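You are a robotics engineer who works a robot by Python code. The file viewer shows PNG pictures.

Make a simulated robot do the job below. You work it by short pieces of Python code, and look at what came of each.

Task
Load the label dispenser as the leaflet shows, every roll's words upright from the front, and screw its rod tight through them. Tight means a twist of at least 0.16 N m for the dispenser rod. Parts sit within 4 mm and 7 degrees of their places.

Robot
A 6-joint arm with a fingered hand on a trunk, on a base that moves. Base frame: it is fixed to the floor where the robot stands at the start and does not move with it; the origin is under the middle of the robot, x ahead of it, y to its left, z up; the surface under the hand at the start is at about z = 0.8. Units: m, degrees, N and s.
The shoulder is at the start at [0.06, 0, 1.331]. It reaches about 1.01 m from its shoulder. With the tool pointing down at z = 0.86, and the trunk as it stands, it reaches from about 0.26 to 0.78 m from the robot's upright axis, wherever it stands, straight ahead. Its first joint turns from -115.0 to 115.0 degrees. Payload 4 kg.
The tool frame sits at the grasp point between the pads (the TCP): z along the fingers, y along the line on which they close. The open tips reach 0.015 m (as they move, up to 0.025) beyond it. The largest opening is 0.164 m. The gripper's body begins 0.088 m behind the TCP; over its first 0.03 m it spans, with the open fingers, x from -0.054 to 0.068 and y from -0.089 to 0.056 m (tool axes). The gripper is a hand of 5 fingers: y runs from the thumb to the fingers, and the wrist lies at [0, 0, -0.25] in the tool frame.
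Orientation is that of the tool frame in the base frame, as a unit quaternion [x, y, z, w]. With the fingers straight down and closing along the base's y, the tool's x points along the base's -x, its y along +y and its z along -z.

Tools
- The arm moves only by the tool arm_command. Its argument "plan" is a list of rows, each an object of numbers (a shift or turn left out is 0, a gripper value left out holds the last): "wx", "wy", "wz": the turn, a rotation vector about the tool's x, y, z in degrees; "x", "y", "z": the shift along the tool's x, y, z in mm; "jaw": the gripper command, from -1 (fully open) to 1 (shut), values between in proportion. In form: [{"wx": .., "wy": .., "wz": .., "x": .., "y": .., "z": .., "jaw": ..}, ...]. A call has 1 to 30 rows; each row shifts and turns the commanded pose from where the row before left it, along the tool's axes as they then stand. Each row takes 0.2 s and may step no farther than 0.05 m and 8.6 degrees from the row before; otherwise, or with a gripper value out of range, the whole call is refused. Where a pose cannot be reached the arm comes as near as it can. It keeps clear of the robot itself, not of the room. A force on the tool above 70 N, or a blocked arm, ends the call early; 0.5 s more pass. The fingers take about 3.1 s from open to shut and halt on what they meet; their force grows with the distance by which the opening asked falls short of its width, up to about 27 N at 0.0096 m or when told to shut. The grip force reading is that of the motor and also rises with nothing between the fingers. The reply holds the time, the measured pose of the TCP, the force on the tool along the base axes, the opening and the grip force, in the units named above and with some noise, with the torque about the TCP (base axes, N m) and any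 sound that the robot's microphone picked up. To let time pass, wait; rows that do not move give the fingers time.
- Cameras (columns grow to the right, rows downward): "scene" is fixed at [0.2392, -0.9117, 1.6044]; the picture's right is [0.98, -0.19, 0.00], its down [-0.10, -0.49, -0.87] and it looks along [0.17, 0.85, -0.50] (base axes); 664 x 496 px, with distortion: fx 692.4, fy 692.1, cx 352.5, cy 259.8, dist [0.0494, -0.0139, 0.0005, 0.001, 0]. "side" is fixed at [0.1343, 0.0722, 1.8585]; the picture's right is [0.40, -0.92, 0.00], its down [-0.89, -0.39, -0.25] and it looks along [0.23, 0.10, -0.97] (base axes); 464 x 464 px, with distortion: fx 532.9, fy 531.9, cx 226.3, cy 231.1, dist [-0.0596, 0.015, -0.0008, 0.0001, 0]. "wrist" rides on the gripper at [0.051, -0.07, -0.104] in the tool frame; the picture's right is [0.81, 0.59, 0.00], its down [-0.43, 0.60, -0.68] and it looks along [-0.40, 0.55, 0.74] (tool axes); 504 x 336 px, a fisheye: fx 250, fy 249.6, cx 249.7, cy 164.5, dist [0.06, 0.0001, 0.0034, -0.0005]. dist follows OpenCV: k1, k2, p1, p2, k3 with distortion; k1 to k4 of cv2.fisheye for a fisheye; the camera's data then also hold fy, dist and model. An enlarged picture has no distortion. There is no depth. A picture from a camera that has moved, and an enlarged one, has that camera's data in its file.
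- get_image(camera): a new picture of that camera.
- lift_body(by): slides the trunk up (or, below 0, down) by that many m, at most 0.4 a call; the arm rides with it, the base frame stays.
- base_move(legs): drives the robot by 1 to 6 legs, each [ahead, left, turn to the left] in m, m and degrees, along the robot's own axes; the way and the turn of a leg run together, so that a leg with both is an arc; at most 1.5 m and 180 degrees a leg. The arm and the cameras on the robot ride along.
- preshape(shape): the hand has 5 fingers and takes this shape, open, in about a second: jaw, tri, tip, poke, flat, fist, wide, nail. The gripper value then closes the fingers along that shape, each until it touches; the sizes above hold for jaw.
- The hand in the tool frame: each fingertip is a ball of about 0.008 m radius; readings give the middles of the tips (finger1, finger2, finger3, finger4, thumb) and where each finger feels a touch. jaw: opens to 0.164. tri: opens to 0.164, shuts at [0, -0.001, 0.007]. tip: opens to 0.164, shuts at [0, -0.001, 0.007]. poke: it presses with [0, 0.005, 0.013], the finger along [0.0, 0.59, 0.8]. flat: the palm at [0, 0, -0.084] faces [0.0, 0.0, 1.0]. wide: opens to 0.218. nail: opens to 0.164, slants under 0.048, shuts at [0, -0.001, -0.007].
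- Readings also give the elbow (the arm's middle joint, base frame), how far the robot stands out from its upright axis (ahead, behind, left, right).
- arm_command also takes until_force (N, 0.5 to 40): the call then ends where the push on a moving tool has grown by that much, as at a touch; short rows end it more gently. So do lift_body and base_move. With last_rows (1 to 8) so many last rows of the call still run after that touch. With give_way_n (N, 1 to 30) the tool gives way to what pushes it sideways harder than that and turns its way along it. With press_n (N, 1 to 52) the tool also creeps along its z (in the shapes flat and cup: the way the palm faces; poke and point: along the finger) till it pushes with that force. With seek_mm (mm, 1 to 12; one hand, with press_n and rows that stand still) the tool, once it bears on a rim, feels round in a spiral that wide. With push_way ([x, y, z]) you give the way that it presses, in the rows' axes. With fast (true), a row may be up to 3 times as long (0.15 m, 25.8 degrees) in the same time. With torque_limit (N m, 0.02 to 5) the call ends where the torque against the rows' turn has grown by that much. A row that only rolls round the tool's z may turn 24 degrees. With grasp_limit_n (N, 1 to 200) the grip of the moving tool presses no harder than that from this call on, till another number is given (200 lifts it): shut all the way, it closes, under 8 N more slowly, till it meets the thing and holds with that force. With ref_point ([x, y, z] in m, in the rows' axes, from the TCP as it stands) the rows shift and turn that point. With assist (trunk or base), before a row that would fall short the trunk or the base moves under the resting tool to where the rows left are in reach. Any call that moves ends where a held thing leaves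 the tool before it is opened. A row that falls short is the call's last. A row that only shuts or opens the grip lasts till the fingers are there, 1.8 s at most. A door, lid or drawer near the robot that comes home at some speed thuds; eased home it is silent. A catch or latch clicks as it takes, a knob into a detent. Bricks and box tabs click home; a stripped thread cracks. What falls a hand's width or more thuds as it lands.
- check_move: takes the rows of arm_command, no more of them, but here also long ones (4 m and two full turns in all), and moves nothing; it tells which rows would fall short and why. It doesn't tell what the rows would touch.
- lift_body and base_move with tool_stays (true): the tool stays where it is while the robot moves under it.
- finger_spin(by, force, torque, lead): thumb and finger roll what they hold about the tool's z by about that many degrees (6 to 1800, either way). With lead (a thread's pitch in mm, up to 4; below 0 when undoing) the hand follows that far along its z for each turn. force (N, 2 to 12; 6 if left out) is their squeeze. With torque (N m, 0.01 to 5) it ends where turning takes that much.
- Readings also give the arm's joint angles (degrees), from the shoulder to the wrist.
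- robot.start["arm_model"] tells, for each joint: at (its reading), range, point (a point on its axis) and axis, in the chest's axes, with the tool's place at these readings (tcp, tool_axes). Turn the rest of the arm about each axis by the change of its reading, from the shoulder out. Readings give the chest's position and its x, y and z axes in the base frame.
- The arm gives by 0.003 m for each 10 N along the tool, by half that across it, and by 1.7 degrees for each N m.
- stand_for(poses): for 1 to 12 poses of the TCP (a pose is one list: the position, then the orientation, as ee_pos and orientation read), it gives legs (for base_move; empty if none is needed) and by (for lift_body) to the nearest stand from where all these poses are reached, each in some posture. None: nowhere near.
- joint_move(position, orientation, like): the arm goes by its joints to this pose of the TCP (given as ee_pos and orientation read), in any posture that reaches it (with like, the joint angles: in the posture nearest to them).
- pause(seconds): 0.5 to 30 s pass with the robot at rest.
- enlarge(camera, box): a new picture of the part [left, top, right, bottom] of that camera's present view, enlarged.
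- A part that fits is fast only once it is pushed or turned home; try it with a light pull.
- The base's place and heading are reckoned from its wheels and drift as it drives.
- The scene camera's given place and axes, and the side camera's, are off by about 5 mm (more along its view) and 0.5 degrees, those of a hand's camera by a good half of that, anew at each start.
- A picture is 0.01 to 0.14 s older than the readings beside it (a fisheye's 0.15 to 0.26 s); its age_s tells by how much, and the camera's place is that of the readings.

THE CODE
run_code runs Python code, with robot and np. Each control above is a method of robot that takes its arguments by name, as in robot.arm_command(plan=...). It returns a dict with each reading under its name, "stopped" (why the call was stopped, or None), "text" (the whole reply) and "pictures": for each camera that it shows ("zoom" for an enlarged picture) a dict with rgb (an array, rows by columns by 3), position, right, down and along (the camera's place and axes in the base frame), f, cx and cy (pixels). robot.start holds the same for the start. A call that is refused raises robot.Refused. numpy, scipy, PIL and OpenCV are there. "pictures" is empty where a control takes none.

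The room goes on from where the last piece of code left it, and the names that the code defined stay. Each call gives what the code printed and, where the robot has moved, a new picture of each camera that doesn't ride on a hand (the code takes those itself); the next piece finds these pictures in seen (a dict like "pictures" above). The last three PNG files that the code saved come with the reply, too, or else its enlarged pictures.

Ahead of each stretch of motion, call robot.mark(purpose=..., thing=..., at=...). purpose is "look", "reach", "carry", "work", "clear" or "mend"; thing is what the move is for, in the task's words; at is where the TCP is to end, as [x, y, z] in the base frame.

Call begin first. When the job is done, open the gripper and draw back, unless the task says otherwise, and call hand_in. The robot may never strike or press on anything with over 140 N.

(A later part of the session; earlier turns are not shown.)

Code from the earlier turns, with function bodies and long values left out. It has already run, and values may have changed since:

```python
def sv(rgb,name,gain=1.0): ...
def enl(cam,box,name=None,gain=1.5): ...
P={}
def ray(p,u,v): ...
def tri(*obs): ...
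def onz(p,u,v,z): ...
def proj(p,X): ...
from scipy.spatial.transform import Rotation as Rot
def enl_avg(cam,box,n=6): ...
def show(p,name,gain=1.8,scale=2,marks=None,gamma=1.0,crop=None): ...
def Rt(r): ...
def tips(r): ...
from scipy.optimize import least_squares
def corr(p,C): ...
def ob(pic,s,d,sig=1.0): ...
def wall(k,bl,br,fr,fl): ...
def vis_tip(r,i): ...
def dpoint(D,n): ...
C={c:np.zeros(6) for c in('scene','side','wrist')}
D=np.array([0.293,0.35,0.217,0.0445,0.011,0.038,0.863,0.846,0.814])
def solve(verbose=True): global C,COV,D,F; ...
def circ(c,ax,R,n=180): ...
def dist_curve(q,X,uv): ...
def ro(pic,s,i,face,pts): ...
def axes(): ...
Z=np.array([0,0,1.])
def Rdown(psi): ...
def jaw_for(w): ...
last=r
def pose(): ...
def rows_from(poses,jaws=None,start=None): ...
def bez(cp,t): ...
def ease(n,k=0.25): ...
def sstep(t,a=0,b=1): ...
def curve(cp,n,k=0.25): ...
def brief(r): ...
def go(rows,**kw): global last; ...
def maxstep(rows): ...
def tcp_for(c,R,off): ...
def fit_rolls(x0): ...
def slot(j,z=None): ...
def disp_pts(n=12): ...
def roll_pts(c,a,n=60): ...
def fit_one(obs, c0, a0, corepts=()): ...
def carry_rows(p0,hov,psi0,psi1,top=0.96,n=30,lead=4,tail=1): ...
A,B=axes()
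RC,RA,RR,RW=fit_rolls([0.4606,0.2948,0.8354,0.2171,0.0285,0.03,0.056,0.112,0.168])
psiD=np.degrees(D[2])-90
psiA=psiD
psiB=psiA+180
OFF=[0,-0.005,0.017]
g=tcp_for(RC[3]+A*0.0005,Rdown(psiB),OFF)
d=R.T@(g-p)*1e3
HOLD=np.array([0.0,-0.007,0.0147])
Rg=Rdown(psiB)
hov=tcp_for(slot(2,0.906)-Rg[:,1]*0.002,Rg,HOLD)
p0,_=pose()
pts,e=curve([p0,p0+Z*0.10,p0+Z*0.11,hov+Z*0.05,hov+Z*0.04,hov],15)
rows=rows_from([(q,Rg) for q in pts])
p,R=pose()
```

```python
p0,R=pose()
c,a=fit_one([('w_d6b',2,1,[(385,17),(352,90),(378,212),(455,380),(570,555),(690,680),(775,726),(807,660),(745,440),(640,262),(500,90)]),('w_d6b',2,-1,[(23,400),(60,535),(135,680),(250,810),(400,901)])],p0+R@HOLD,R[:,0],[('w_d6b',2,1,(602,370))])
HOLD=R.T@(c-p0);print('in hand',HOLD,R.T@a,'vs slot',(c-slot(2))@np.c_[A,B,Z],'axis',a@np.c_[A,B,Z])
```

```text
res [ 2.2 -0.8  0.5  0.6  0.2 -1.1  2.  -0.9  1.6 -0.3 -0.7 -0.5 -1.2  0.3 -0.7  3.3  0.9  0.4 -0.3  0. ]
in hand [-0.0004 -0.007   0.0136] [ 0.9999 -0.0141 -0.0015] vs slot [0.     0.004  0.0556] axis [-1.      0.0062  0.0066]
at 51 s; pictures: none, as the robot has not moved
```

```python
r=go([{'z':z} for z in(6,10,10,9,6,4,3)],until_force=2)
p,R=pose();print('roll',(p+R@HOLD-slot(2,0.8483))@np.c_[A,B,Z]);print((tips(last)-slot(2,0.8483))@np.c_[A,B,Z])
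P['c_d7']=enl_avg('scene',[215,240,335,330],3);show(P['c_d7'],'b.png',2.4,2,proj(corr(P['c_d7'],C),np.vstack([roll_pts(slot(4,0.8483),A)])))
```

```text
t 54.2 stop stopped in row 7: the force on the tool changed by as much as was asked; the commanded pose now lies on the row's line, as far along as the tool got pos [0.2765, 0.3652, 0.8757] q [0.778, -0.629, 0.004, -0.001] F [-0.1, -0.6, 0.5] T [0.0, -0.04, 0.05] w 0.0564 gf 7.9
 tips [[89.5, -29.8, 4.8], [18.9, 25.1, 7.1], [-17.6, 25.2, 5.6], [-88.6, -29.1, 4.6], [0.3, -40.6, 5.4]] J [-59.3, 52.3, 0.0, 116.3, -1.8, 11.2, -131.0]
  touch : [[0.0898, -0.0235, 0.0089], [0.0153, 0.0209, 0.0082], [-0.014, 0.0211, 0.0067], None, [0.0002, -0.034, 0.0083]]
  joints allow a turn about the tool's z of : [300.0, -40.0]
  stopped in row 7 : the force on the tool changed by as much as was asked; the commanded pose now lies on the row's line, as far along as the tool got
roll [0.0019 0.0026 0.0138]
[[-0.0881  0.0246  0.0232]
 [-0.0171 -0.0297  0.0202]
 [ 0.0194 -0.0295  0.0215]
 [ 0.09    0.0253  0.0226]
 [ 0.001   0.0361  0.0223]]
at 54 s; pictures: scene, side, b.png
```

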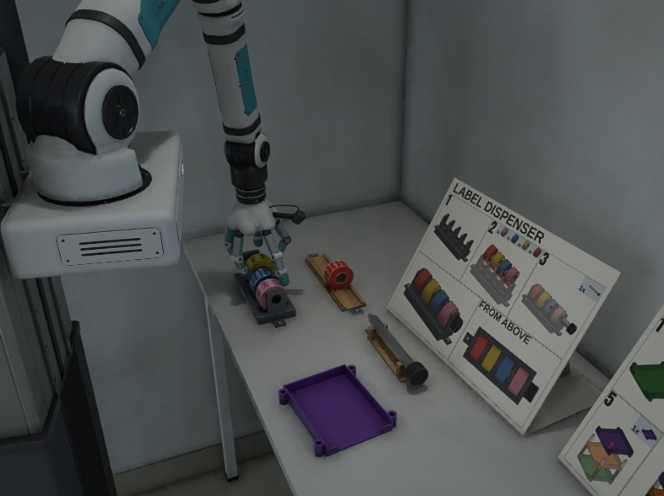

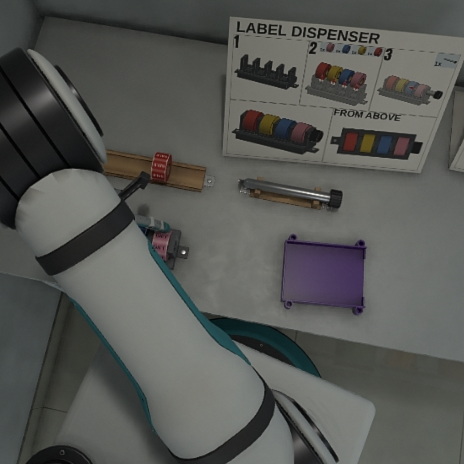

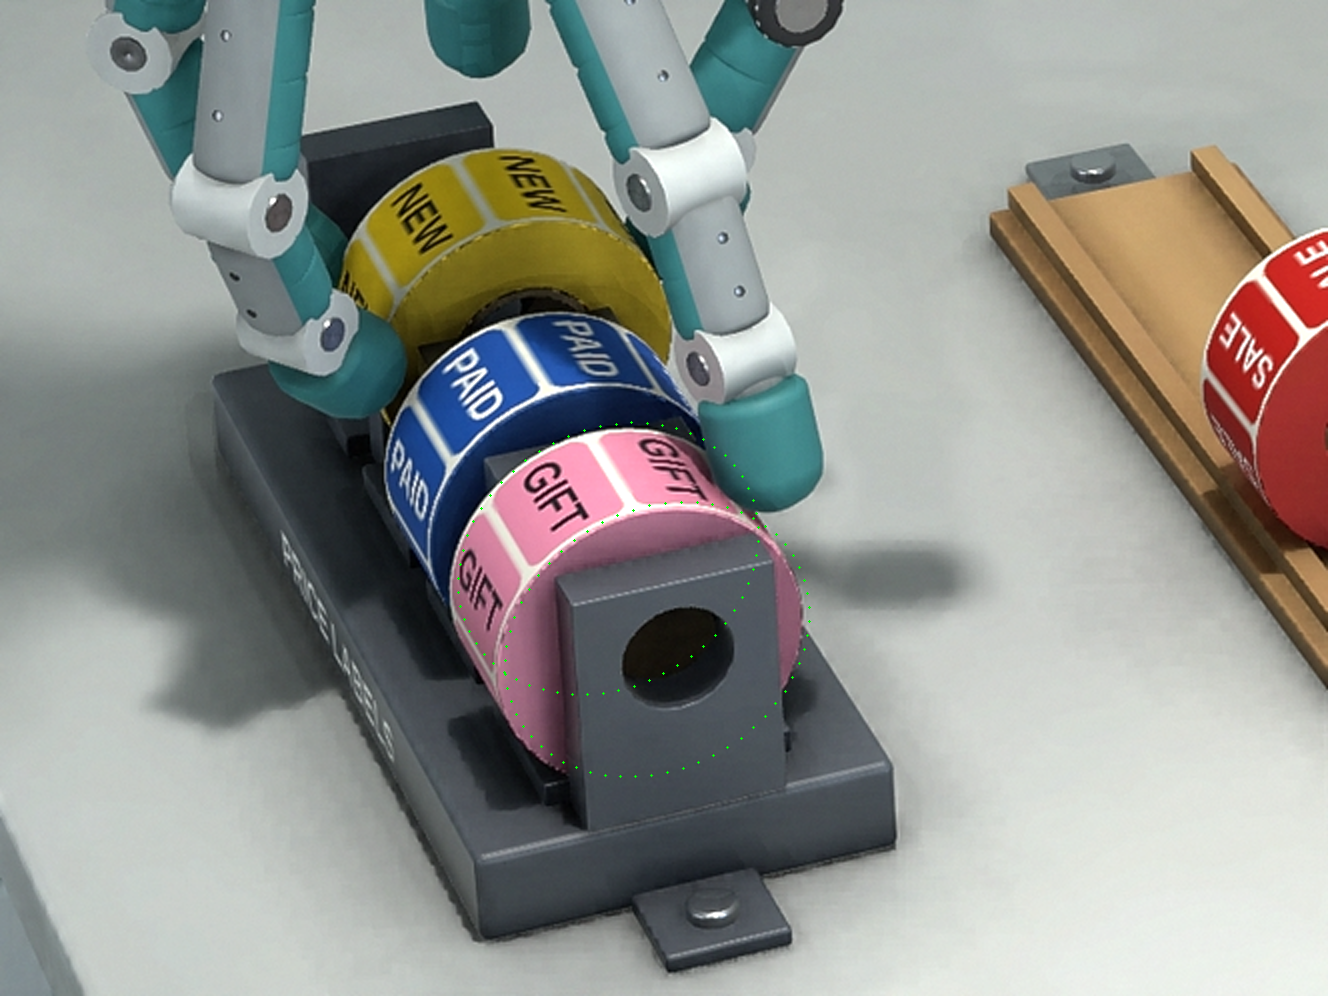

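```python
p0,_=pose()
robot.mark(purpose='clear',thing='yellow roll',at=(p0+Z*0.05).tolist())
r=go([{'jaw':jaw_for(0.076)}],grasp_limit_n=200)
P['c_d8']=enl_avg('scene',[215,240,335,330],2);show(P['c_d8'],'b.png',2.4,2,proj(corr(P['c_d8'],C),np.vstack([roll_pts(slot(2,0.8483),A)])))
OFF=[0,-0.0055,0.0185]
g=tcp_for(RC[1],Rdown(psiB),OFF);p0,_=pose()
pts,e=curve([p0,p0+Z*0.07,p0+Z*0.07,g+Z*0.09,g+Z*0.09,g+Z*0.05,g],17,0.3)
print(np.array(pts)[:,2])
rows=rows_from([(q,Rdown(psiB)) for q in pts],[jaw_for(0.076) if s<0.2 else jaw_for(0.086) for s in e]);print(maxstep(rows))
robot.mark(purpose='reach',thing='red roll',at=g.tolist())
r=go(rows);print(g)
p,R=pose();print('roll in hand',R.T@(RC[1]-p))
P['w_g5']=enl_avg('wrist',[170,60,350,240],3);show(P['w_g5'],'a.png',2.2,2,proj(corr(P['w_g5'],C),np.vstack([roll_pts(c,RA) for c in (RC[1],)])))
```

```text
t 56.0 stop None pos [0.2762, 0.3653, 0.8759] q [0.778, -0.629, 0.004, -0.001] F [0.2, 0.4, 0.2] T [0.02, -0.02, 0.03] w 0.0775 gf 0.0
 tips [[111.3, -34.9, -9.4], [27.3, 36.5, 6.0], [-27.5, 36.9, 5.9], [-108.7, -36.2, -6.8], [-0.2, -47.3, 5.0]] J [-59.3, 52.3, 0.0, 116.3, -1.6, 11.1, -131.2]
  mean force : [0.37, -0.06, 0.11]
  joints allow a turn about the tool's z of : [300.0, -40.0]
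[0.881  0.89   0.903  0.9188 0.931  0.9366 0.9392 0.9398 0.9388 0.9358 0.9295 0.9168 0.8978 0.8808 0.8677 0.8587 0.8536]
(np.float64(20.396982595472302), np.float64(0.6524354374189066))
t 59.8 stop None pos [0.4428, 0.3483, 0.8534] q [0.78, -0.625, -0.003, -0.002] F [-0.4, 0.1, -0.4] T [0.02, 0.07, 0.02] w 0.0858 gf 0.0
 tips [[112.0, -35.9, -9.5], [29.2, 41.1, 6.1], [-29.7, 41.1, 5.7], [-110.0, -36.3, -9.2], [0.1, -49.1, 6.0]] J [-42.0, 61.4, 0.0, 96.9, 1.2, 21.4, -151.8]
  joints allow a turn about the tool's z of : [320.0, -20.0]
[0.4431 0.3493 0.8536]
roll in hand [-0.0008 -0.006   0.0183]
at 60 s; pictures: scene, side, b.png, a.png
```

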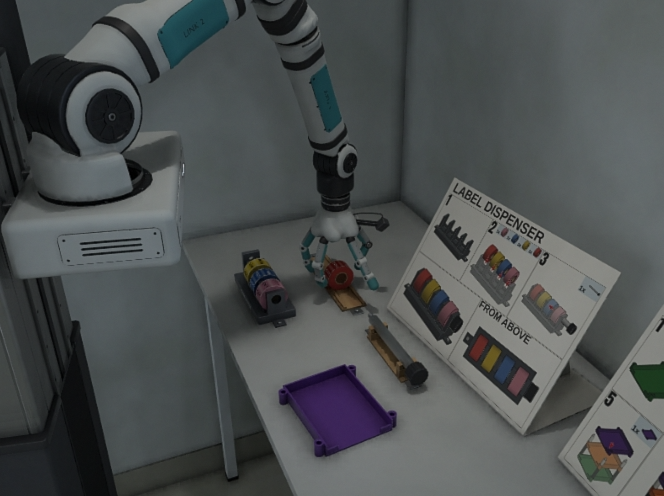

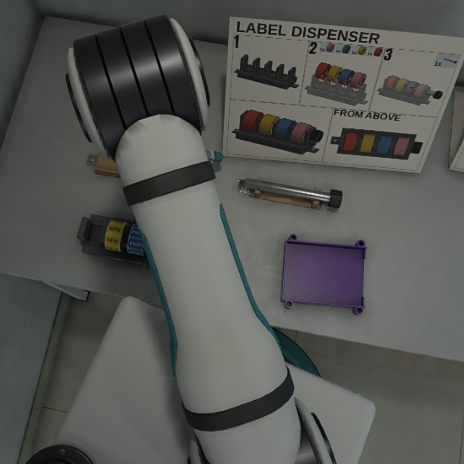

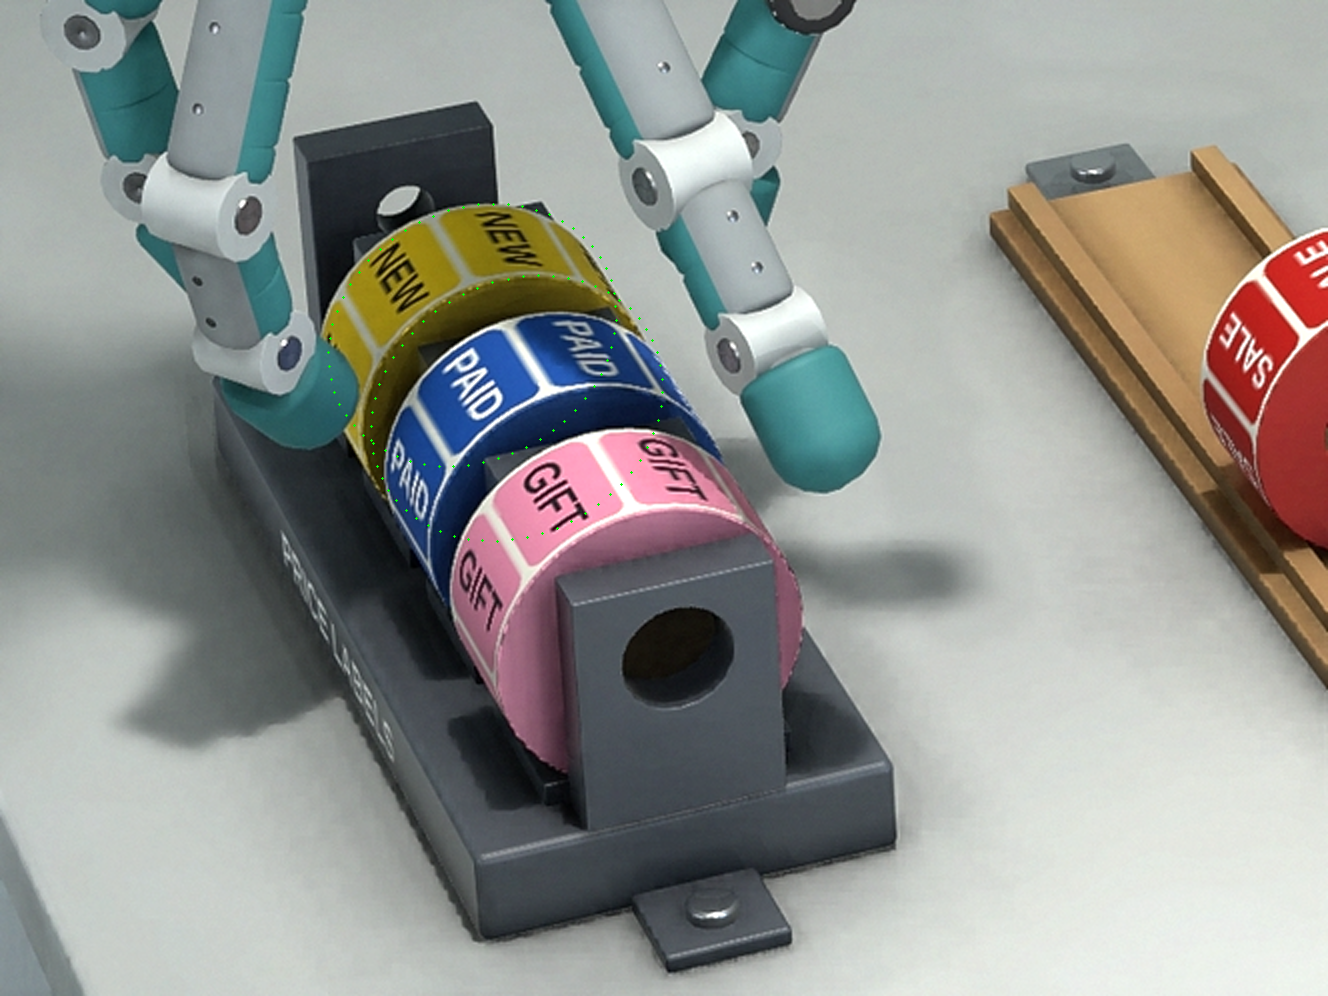

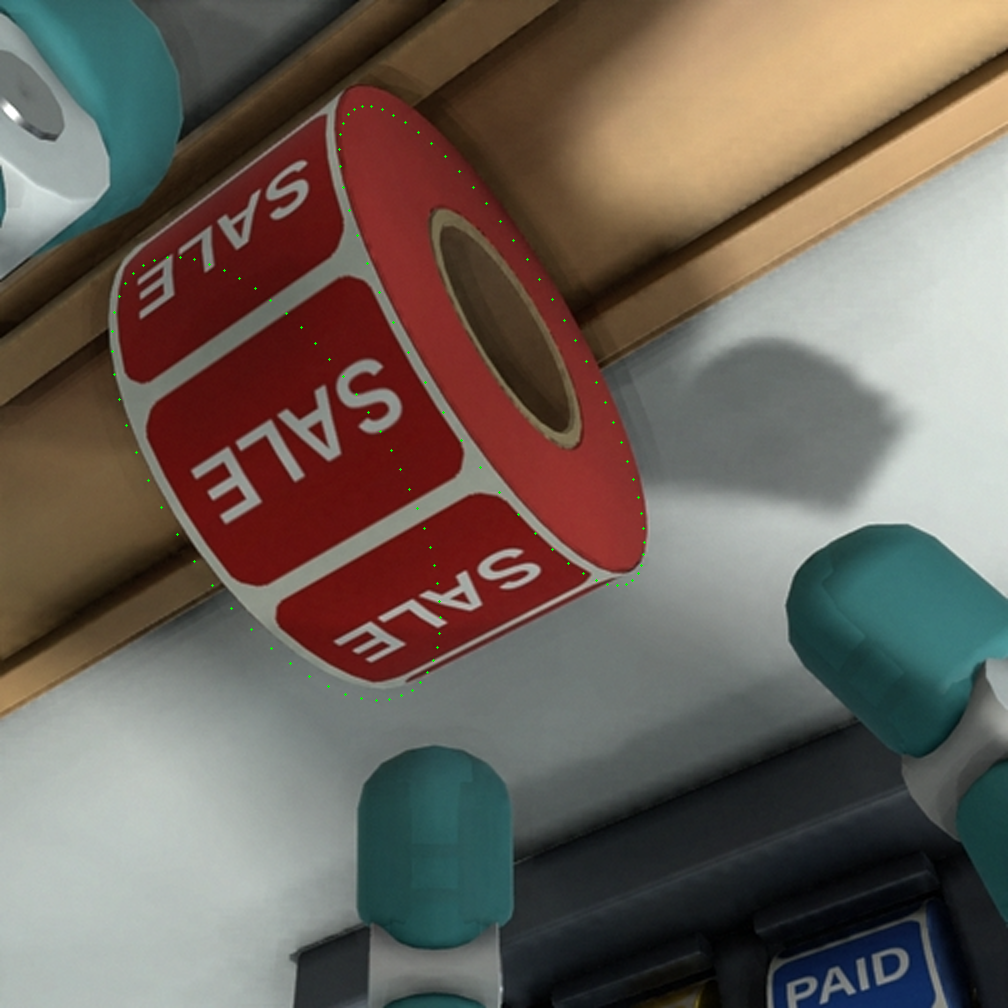

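```python
r=go([{'jaw':1.0}],grasp_limit_n=7.5)
P['w_g5']=enl_avg('wrist',[170,60,350,240],3);show(P['w_g5'],'a.png',2.2,2,proj(corr(P['w_g5'],C),np.vstack([roll_pts(c,RA) for c in (RC[1],)])))
```

```text
t 61.7 stop None pos [0.4424, 0.3486, 0.8533] q [0.78, -0.625, -0.003, -0.002] F [-0.2, 0.4, 0.4] T [0.01, 0.02, -0.01] w 0.0575 gf 5.9
 tips [[112.5, -36.6, -9.9], [20.0, 27.1, 6.9], [-19.1, 26.7, 6.1], [-111.1, -36.8, -9.6], [0.0, -40.6, 5.9]] J [-42.0, 61.4, 0.0, 96.9, 1.3, 21.4, -151.8]
  mean force : [0.3, 0.09, 0.24]
  touch : [None, None, [-0.0163, 0.0217, 0.0079], None, [-0.0003, -0.0338, 0.0086]]
  joints allow a turn about the tool's z of : [320.0, -20.0]
at 62 s; pictures: scene, side, a.png
```

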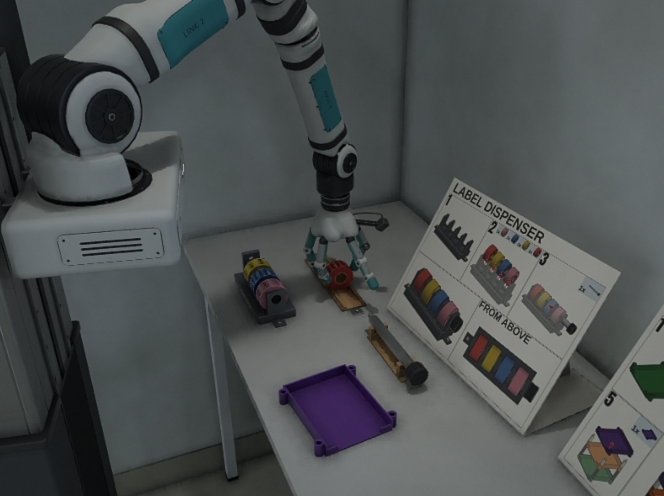

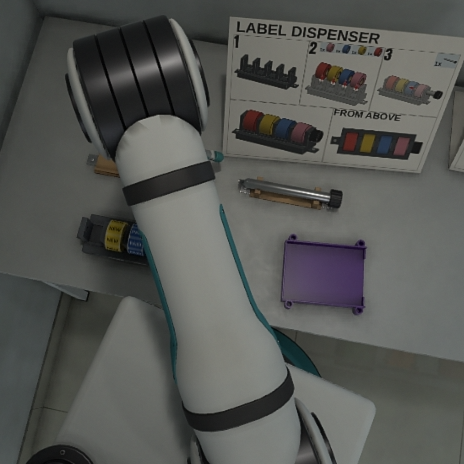

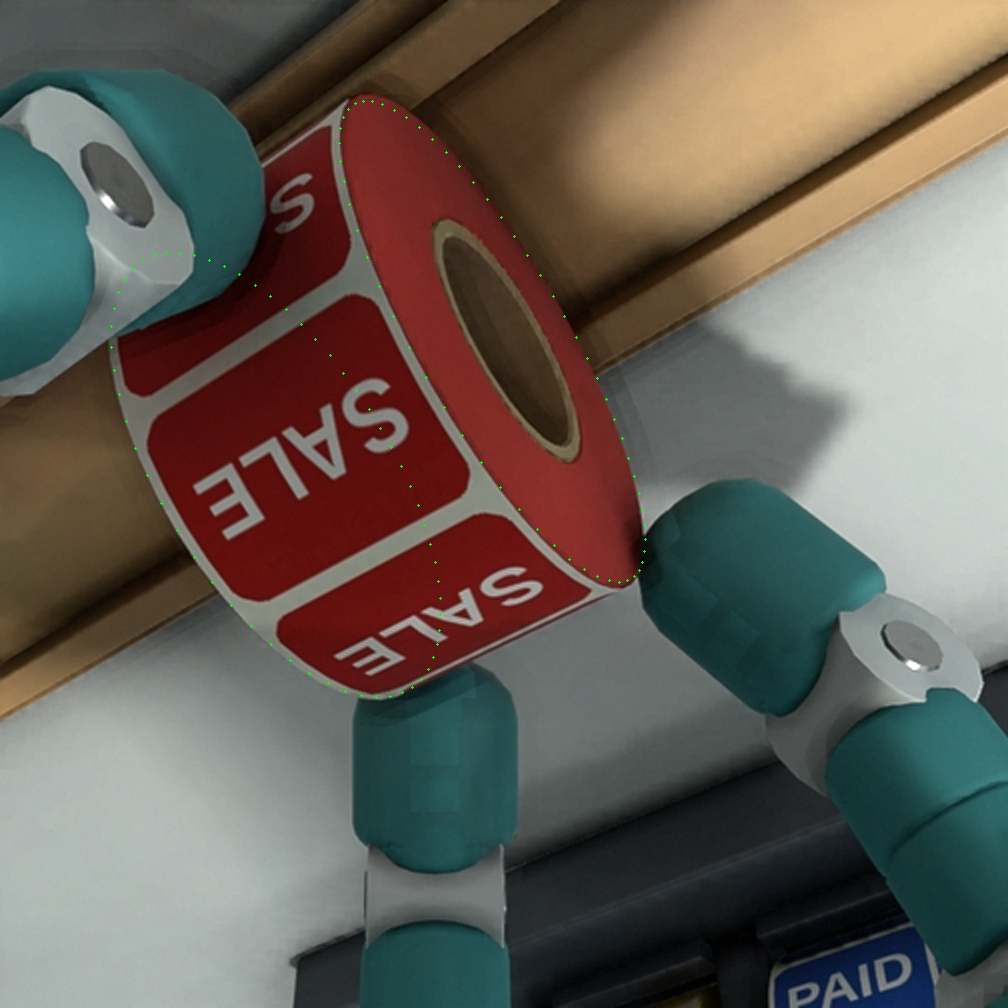

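```python
r=go([{},{},{}],grasp_limit_n=8)
ok=all(r.get('touch',[None]*5)[i] is not None for i in(1,2,4))
if ok:
    p0,R=pose();HOLD=np.array([-0.0008,-0.006,0.0178])
    Rg=Rdown(psiA)
    hov=tcp_for(slot(1,0.905)-Rg[:,1]*0.003,Rg,HOLD)
    ps=carry_rows(p0,hov,psiB,psiA,top=0.965,lead=3)
    rows=rows_from(ps);print(maxstep(rows));ck=robot.check_move(plan=rows)['text'];print(ck)
    assert ck.startswith('every')
    robot.mark(purpose='carry',thing='red roll',at=(hov-Z*0.048).tolist())
    r=go(rows)
    p,R=pose()
    P['w_d9']=enl_avg('wrist',[150,0,400,250],4);show(P['w_d9'],'a.png',2.2,2,proj(corr(P['w_d9'],C),np.vstack([disp_pts()])))
    P['w_d9b']=enl_avg('wrist',[185,70,315,200],3);show(P['w_d9b'],'b.png',2.0,2,proj(corr(P['w_d9b'],C),roll_pts(p+R@HOLD,R[:,0])))
    print((tips(last)-slot(1,0.8483))@np.c_[A,B,Z])
```

```text
t 62.8 stop None pos [0.4426, 0.3485, 0.8535] q [0.78, -0.625, -0.003, -0.002] F [0.7, -0.1, 0.7] T [0.01, -0.01, 0.01] w 0.0551 gf 7.4
 tips [[100.2, -32.7, -1.0], [16.7, 22.5, 5.5], [-19.6, 27.0, 6.1], [-99.2, -31.6, 0.0], [0.2, -37.1, 6.3]] J [-42.0, 61.3, 0.0, 97.0, 1.3, 21.3, -151.8]
  mean force : [0.0, -0.24, 0.58]
  touch : [None, [0.0104, 0.0218, 0.0067], [-0.0194, 0.0217, 0.0089], None, [-0.0001, -0.0306, 0.0069]]
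  joints allow a turn about the tool's z of : [320.0, -20.0]
(np.float64(11.140570048251572), np.float64(7.81))
every row is in reach
fingertips at the last pose, as now bent (base frame): [[0.221, 0.499, 0.922], [0.294, 0.431, 0.916], [0.306, 0.395, 0.916], [0.266, 0.305, 0.922], [0.239, 0.401, 0.916]]
t 64.3 stop stopped in row 5: the held thing left the tool; the commanded pose is now the measured one pos [0.4433, 0.3468, 0.8753] q [0.775, -0.632, -0.001, 0.002] F [0.2, -0.6, -0.2] T [0.03, -0.01, -0.04] w 0.0365 gf 0.0
 tips [[112.6, -36.0, -11.4], [12.7, 17.8, 6.8], [-14.5, 20.0, 7.0], [-112.0, -36.2, -9.5], [-0.1, -30.0, 7.4]] J [-42.1, 58.4, 0.0, 98.5, 0.5, 23.2, -149.9]
  joints allow a turn about the tool's z of : [320.0, -20.0]
  stopped in row 5 : the held thing left the tool; the commanded pose is now the measured one
[[-0.2098  0.1885  0.0384]
 [-0.109   0.1363  0.0203]
 [-0.0818  0.1345  0.0201]
 [ 0.0148  0.1924  0.0362]
 [-0.097   0.1843  0.0195]]
at 65 s; pictures: scene, side, a.png, b.png
```

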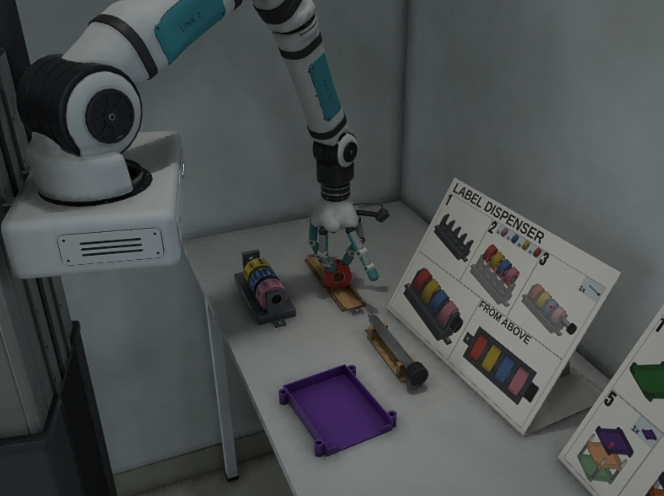

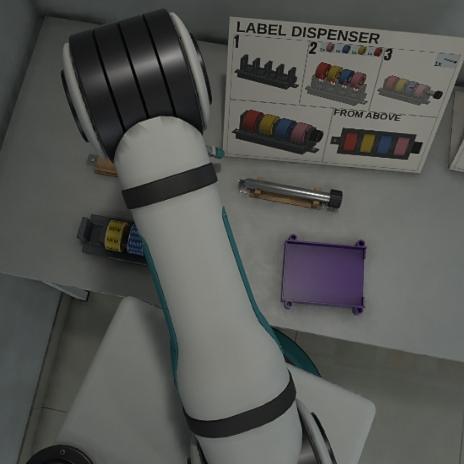

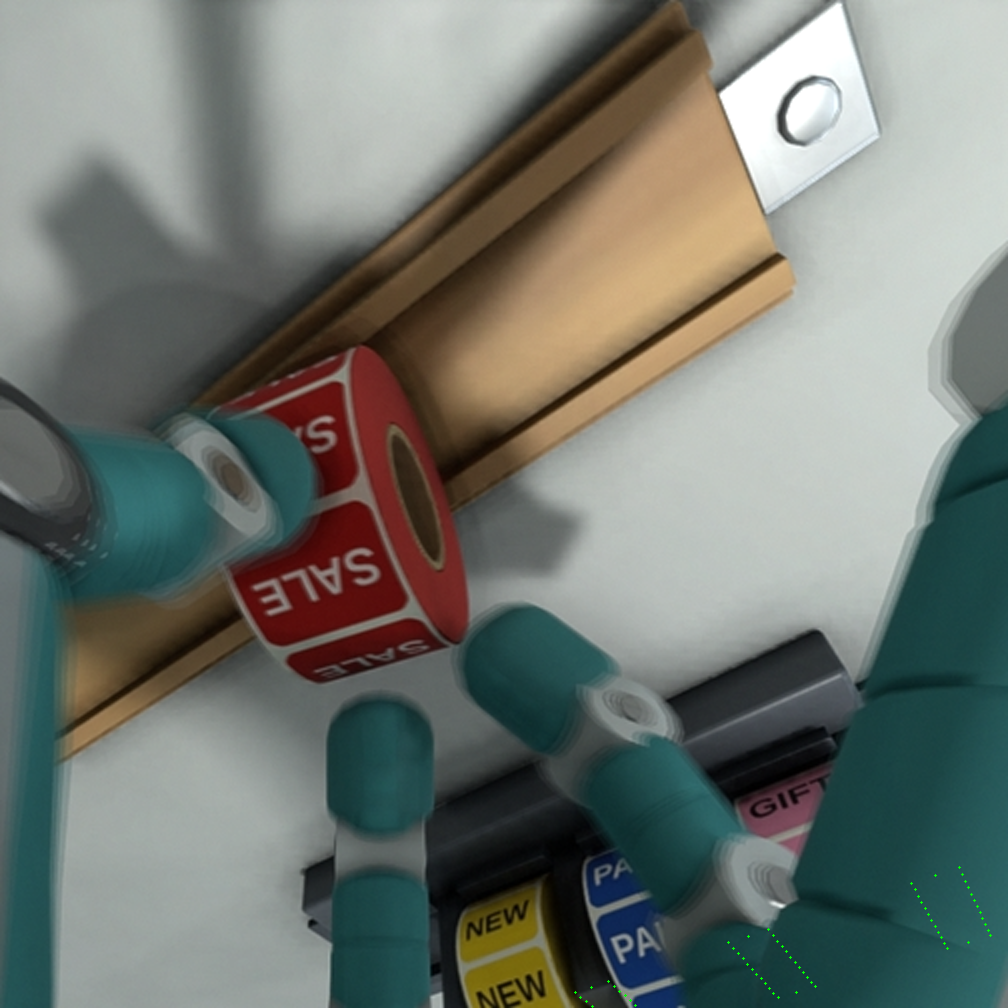

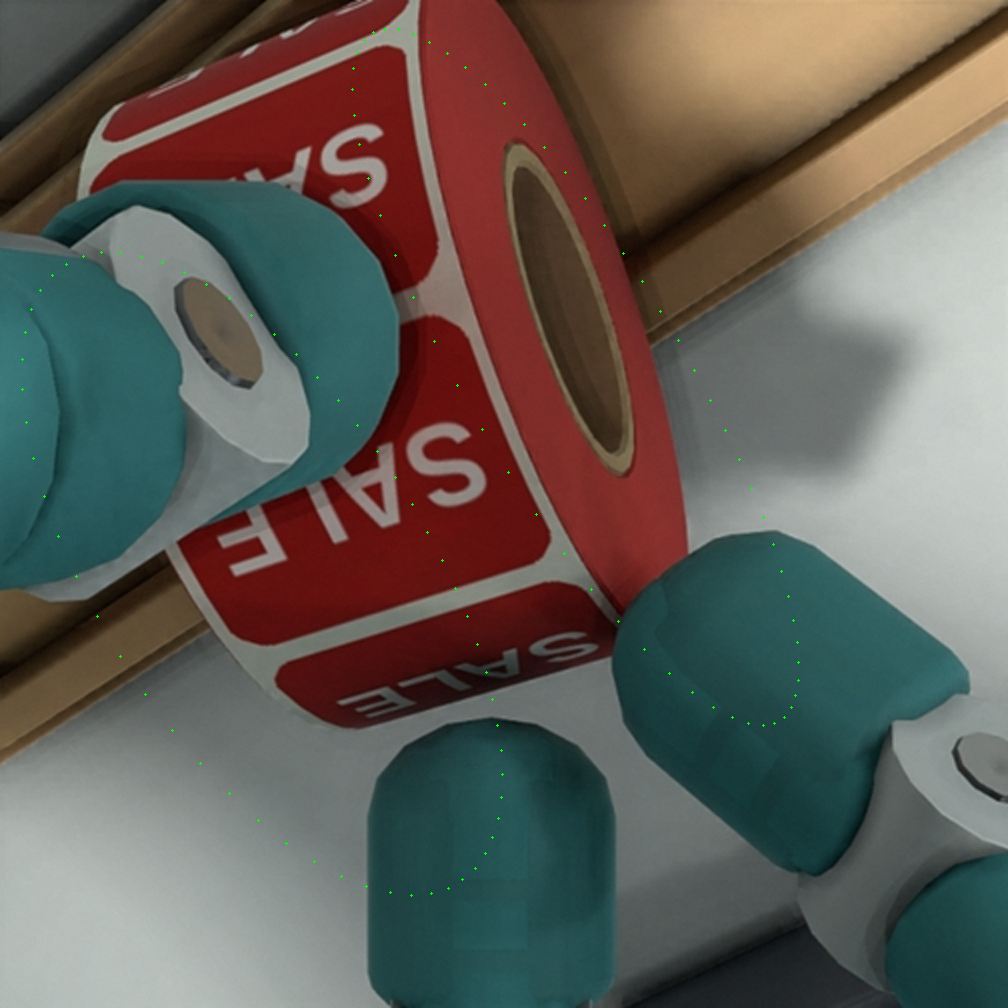

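```python
P['w_g6']=enl_avg('wrist',[185,55,315,185],3);show(P['w_g6'],'a.png',2.0,2)
P['c_g6']=enl_avg('scene',[290,235,400,318],3);show(P['c_g6'],'b.png',2.4,2,proj(corr(P['c_g6'],C),roll_pts(RC[1],RA)))
print(robot.check_move(plan=[{'z':0}])['text'])
```

```text
every row is in reach
fingertips at the last pose, as now bent (base frame): [[0.502, 0.244, 0.885], [0.432, 0.336, 0.868], [0.426, 0.355, 0.868], [0.456, 0.465, 0.885], [0.464, 0.352, 0.868]]
at 65 s; pictures: scene, side, a.png, b.png
```

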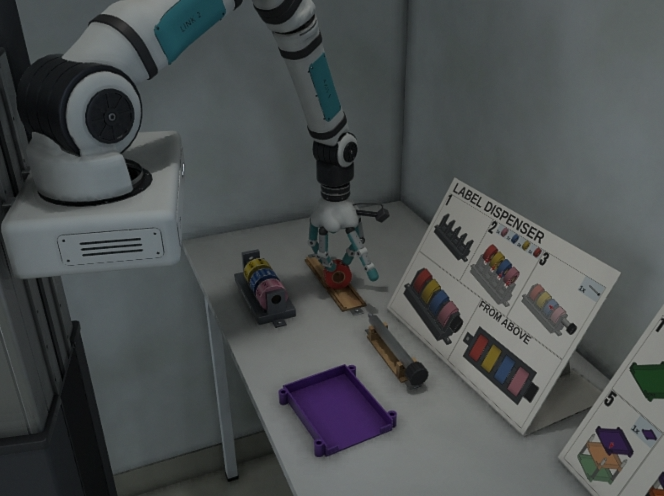

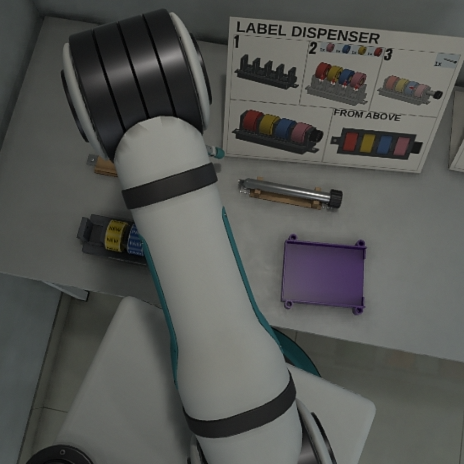

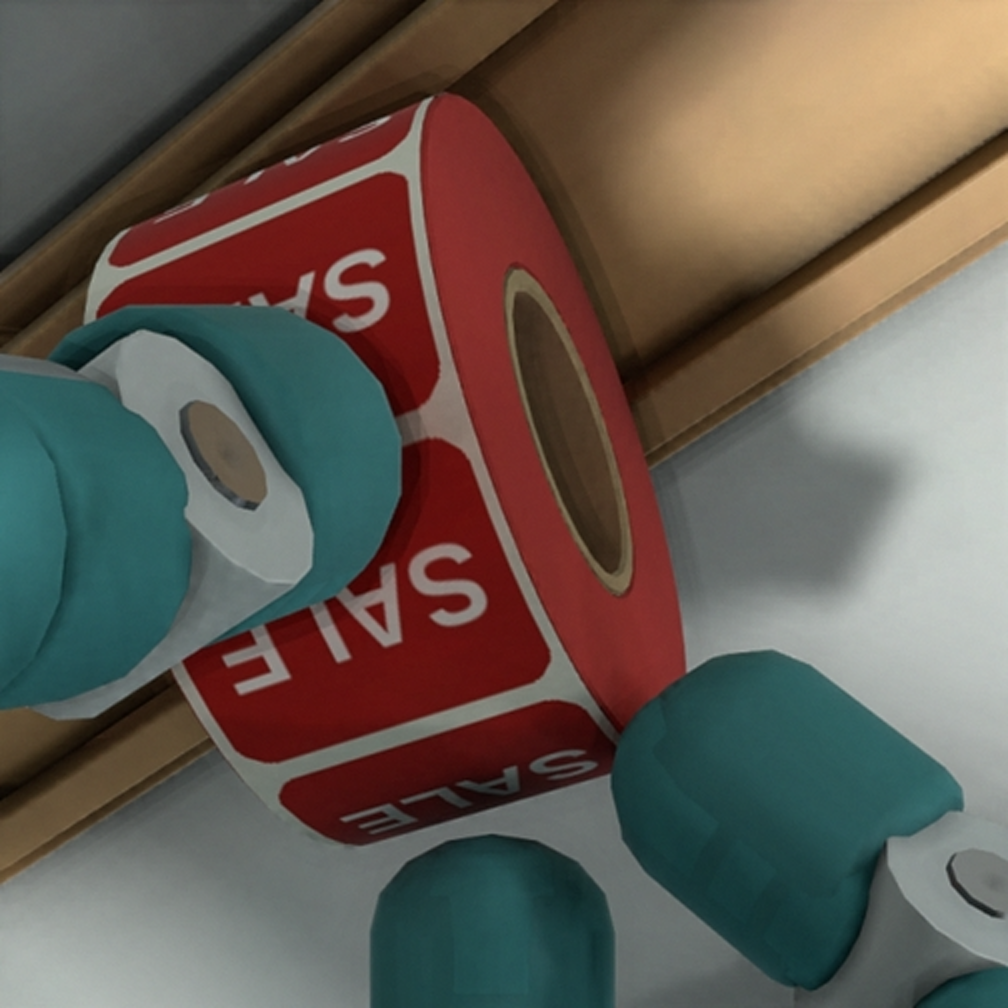

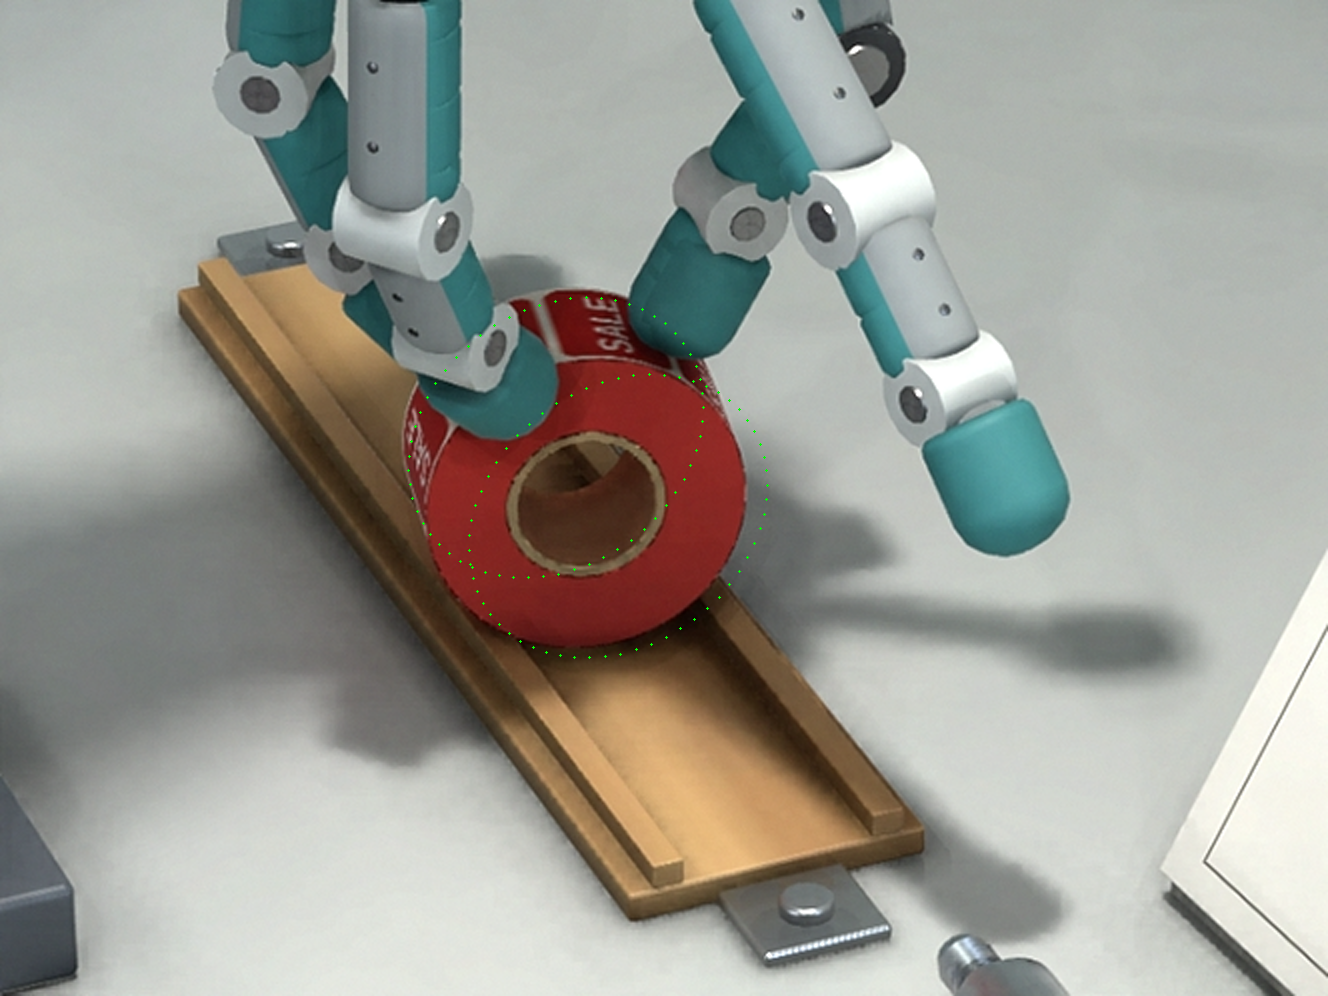

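```python
def fit_one(obs,c0,a0,corepts=(),sa=0.05):
    u=np.cross(a0,Z);u/=np.linalg.norm(u);v=np.cross(u,a0)
    def un(x):
        a=a0+x[3]*u+x[4]*v;return c0+x[:3]*1e-3,a/np.linalg.norm(a)
    def res(x):
        c,a=un(x);o=[]
        for pic,s,f,pts in obs:
            q=corr(P[pic],C);X=circ(c+a*f*RW/2,a,RR)
            o+=[dist_curve(q,X,(np.array(uv)+.5)/s-.5) for uv in pts]
        for pic,s,f,uv in corepts: o+=list(proj(corr(P[pic],C),c+a*f*RW/2)[0]-((np.array(uv)+.5)/s-.5))
        return np.r_[o,x[3:5]/sa]
    s=least_squares(res,np.zeros(5),x_scale=[1,1,1,.02,.02],loss='soft_l1');print('res',s.fun.round(1));return un(s.x)
a0=Rot.from_euler('z',-12,degrees=True).apply(-A)
c,a=fit_one([('w_g6',2,1,[(448,93),(420,160),(440,310),(472,440),(555,640),(620,728),(686,660),(650,470),(580,280),(510,150)]),('w_g6',2,-1,[(88,290),(180,685),(260,805),(340,845)]),
 ('c_g6',2,1,[(745,490),(590,648),(428,525),(620,359),(720,578)]),('c_g6',2,-1,[(404,440),(570,288)])],RC[1],a0,[('w_g6',2,1,(569,428)),('c_g6',2,1,(586,503))],sa=0.5)
print((c-RC[1])@np.c_[A,B,Z],a@np.c_[A,B,Z]);yawr=np.degrees(np.arctan2(-a[0],a[1]));print(yawr)
show(P['w_g6'],'a.png',2.0,1,proj(corr(P['w_g6'],C),roll_pts(c,a)));show(P['c_g6'],'b.png',2.4,1,proj(corr(P['c_g6'],C),roll_pts(c,a)))
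```

```text
res [ 1.4 -0.5 -0.9  1.2  1.4 -1.3  0.1  0.4 -0.5 -0.3 -0.  -2.5  1.3 -0.2 -1.6 -0.2  1.3  1.2  0.4  1.   0.6  0.3  2.6  1.9  1.4  0.   0.1]
[ 0.0026 -0.0011  0.0006] [-0.9733 -0.2182  0.0711]
179.90440990426305
at 65 s; pictures: a.png, b.png
```

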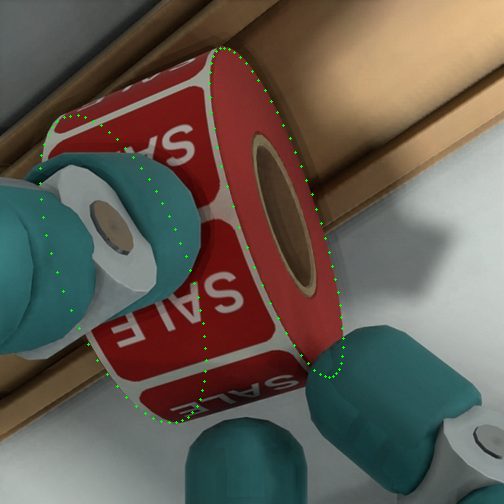

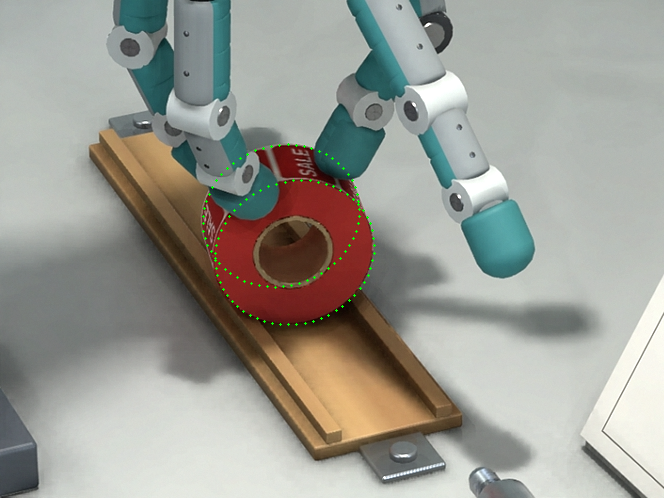

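```python
robot.mark(purpose='mend',thing='red roll',at=(RC[1]+Z*0.0145).tolist())
r=go([{'jaw':jaw_for(0.088)}],grasp_limit_n=200)
P['w_g7']=enl_avg('wrist',[185,55,315,185],3);show(P['w_g7'],'a.png',2.0,2,proj(corr(P['w_g7'],C),roll_pts(c,a)))
P['c_g7']=enl_avg('scene',[290,235,400,318],3);show(P['c_g7'],'b.png',2.4,2,proj(corr(P['c_g7'],C),roll_pts(c,a)))
```

```text
t 66.3 stop None pos [0.4431, 0.3465, 0.8754] q [0.775, -0.632, -0.001, 0.002] F [0.3, -0.3, -0.8] T [-0.03, -0.02, 0.0] w 0.0869 gf 0.0
 tips [[113.1, -37.6, -10.7], [30.8, 42.3, 6.4], [-29.8, 42.2, 7.5], [-112.0, -36.2, -9.5], [0.3, -52.4, 6.8]] J [-42.0, 58.4, 0.0, 98.5, 0.5, 23.2, -149.9]
  mean force : [0.21, -0.09, 0.6]
  joints allow a turn about the tool's z of : [320.0, -20.0]
at 66 s; pictures: scene, side, a.png, b.png
```

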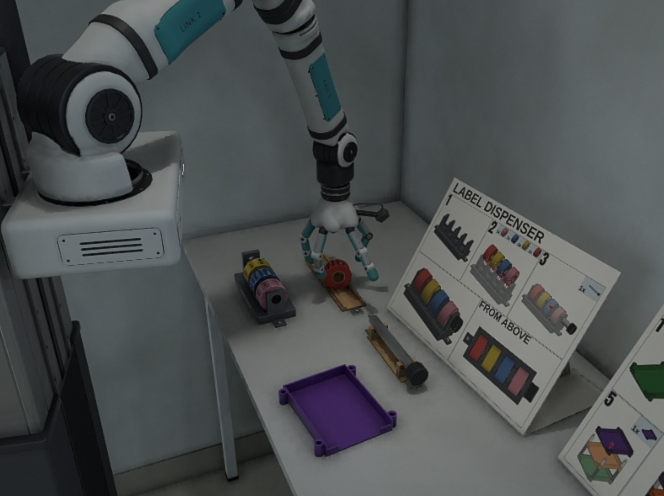

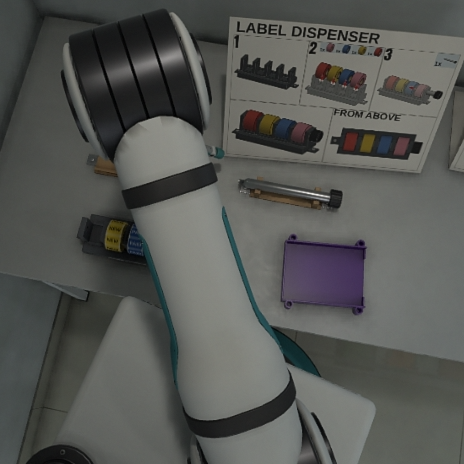

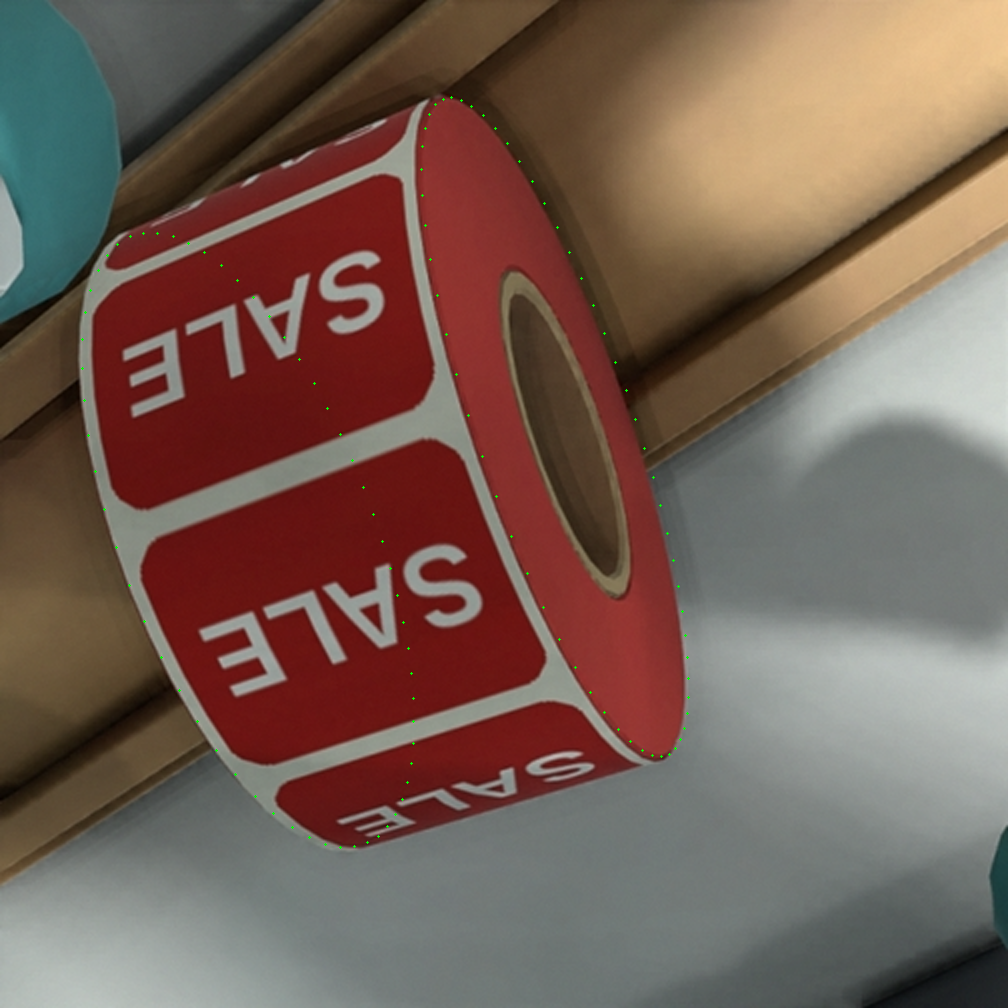

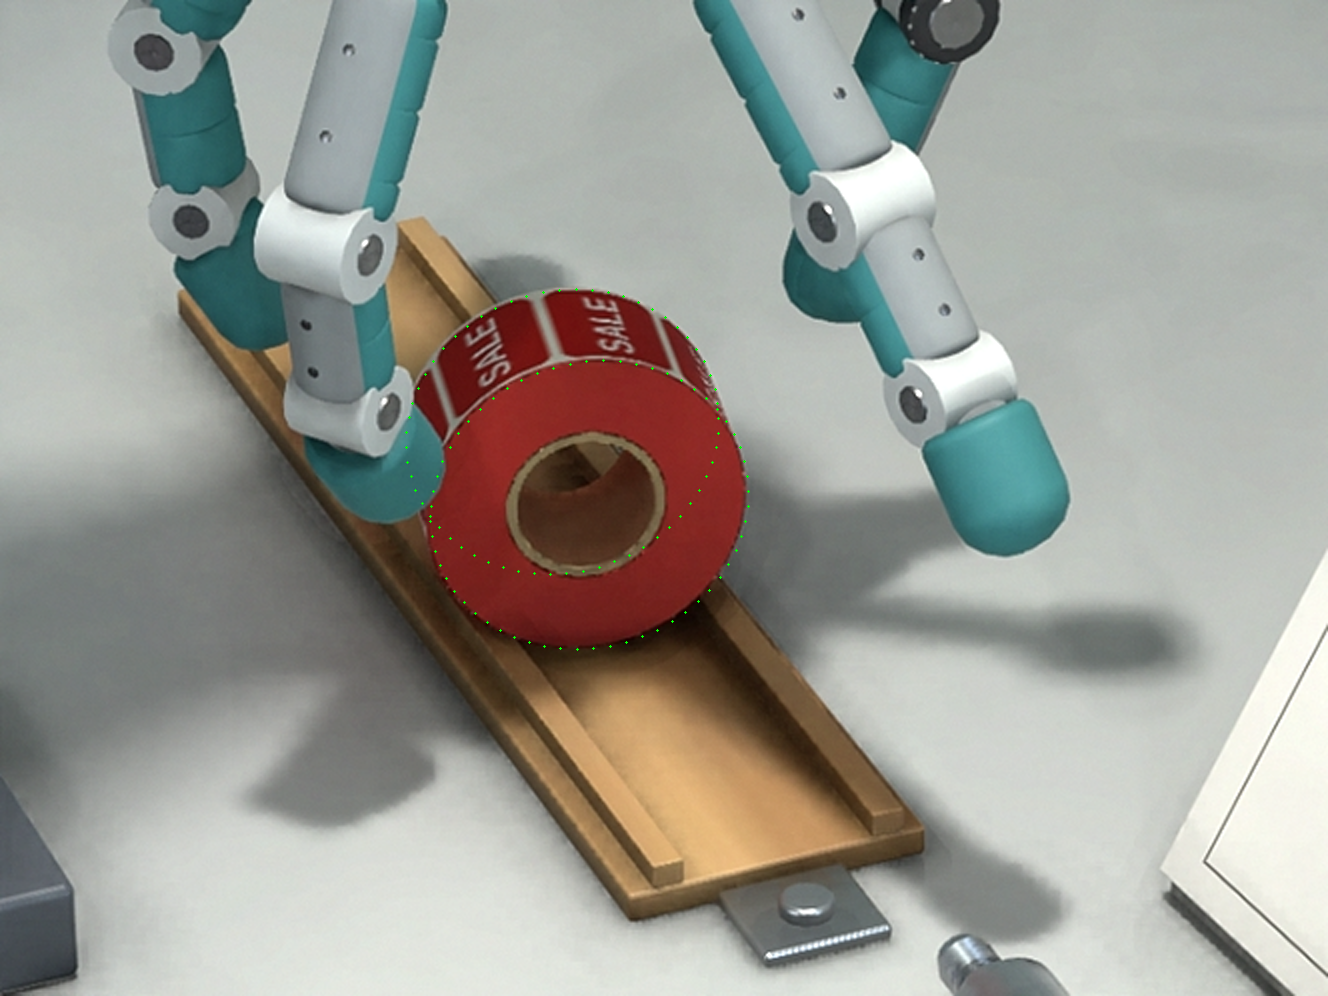

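```python
psiR=90-0.1
g=tcp_for(c,Rdown(psiR),[0.0005,-0.006,0.0138]);p0,R=pose()
psi0=np.degrees(np.arctan2(-R[0,1],R[1,1]));print(psi0)
pts,e=curve([p0,g+Z*0.012,g],6)
r=go(rows_from([(q,Rdown(psi0+(psiR-psi0)*min(1,s*1.4))) for q,s in zip(pts,e)]))
p,R=pose();print('in hand',R.T@(c-p),R.T@a)
P['w_g8']=enl_avg('wrist',[170,60,350,240],3);show(P['w_g8'],'a.png',2.2,2,proj(corr(P['w_g8'],C),roll_pts(c,a)))
```

```text
101.60650013629808
t 67.9 stop None pos [0.4393, 0.3554, 0.8489] q [-0.707, 0.707, 0.0, -0.001] F [-0.4, 0.0, -0.9] T [-0.03, 0.03, 0.0] w 0.087 gf 0.0
 tips [[113.1, -37.6, -10.7], [30.8, 42.3, 6.4], [-29.8, 42.2, 7.5], [-112.0, -36.2, -9.5], [0.3, -52.4, 6.8]] J [-43.0, 62.3, 0.0, 95.7, 0.1, 21.9, -137.2]
  joints allow a turn about the tool's z of : [310.0, -30.0]
in hand [ 0.0026 -0.0075  0.0132] [ 0.9976  0.0018 -0.0697]
at 68 s; pictures: scene, side, a.png
```

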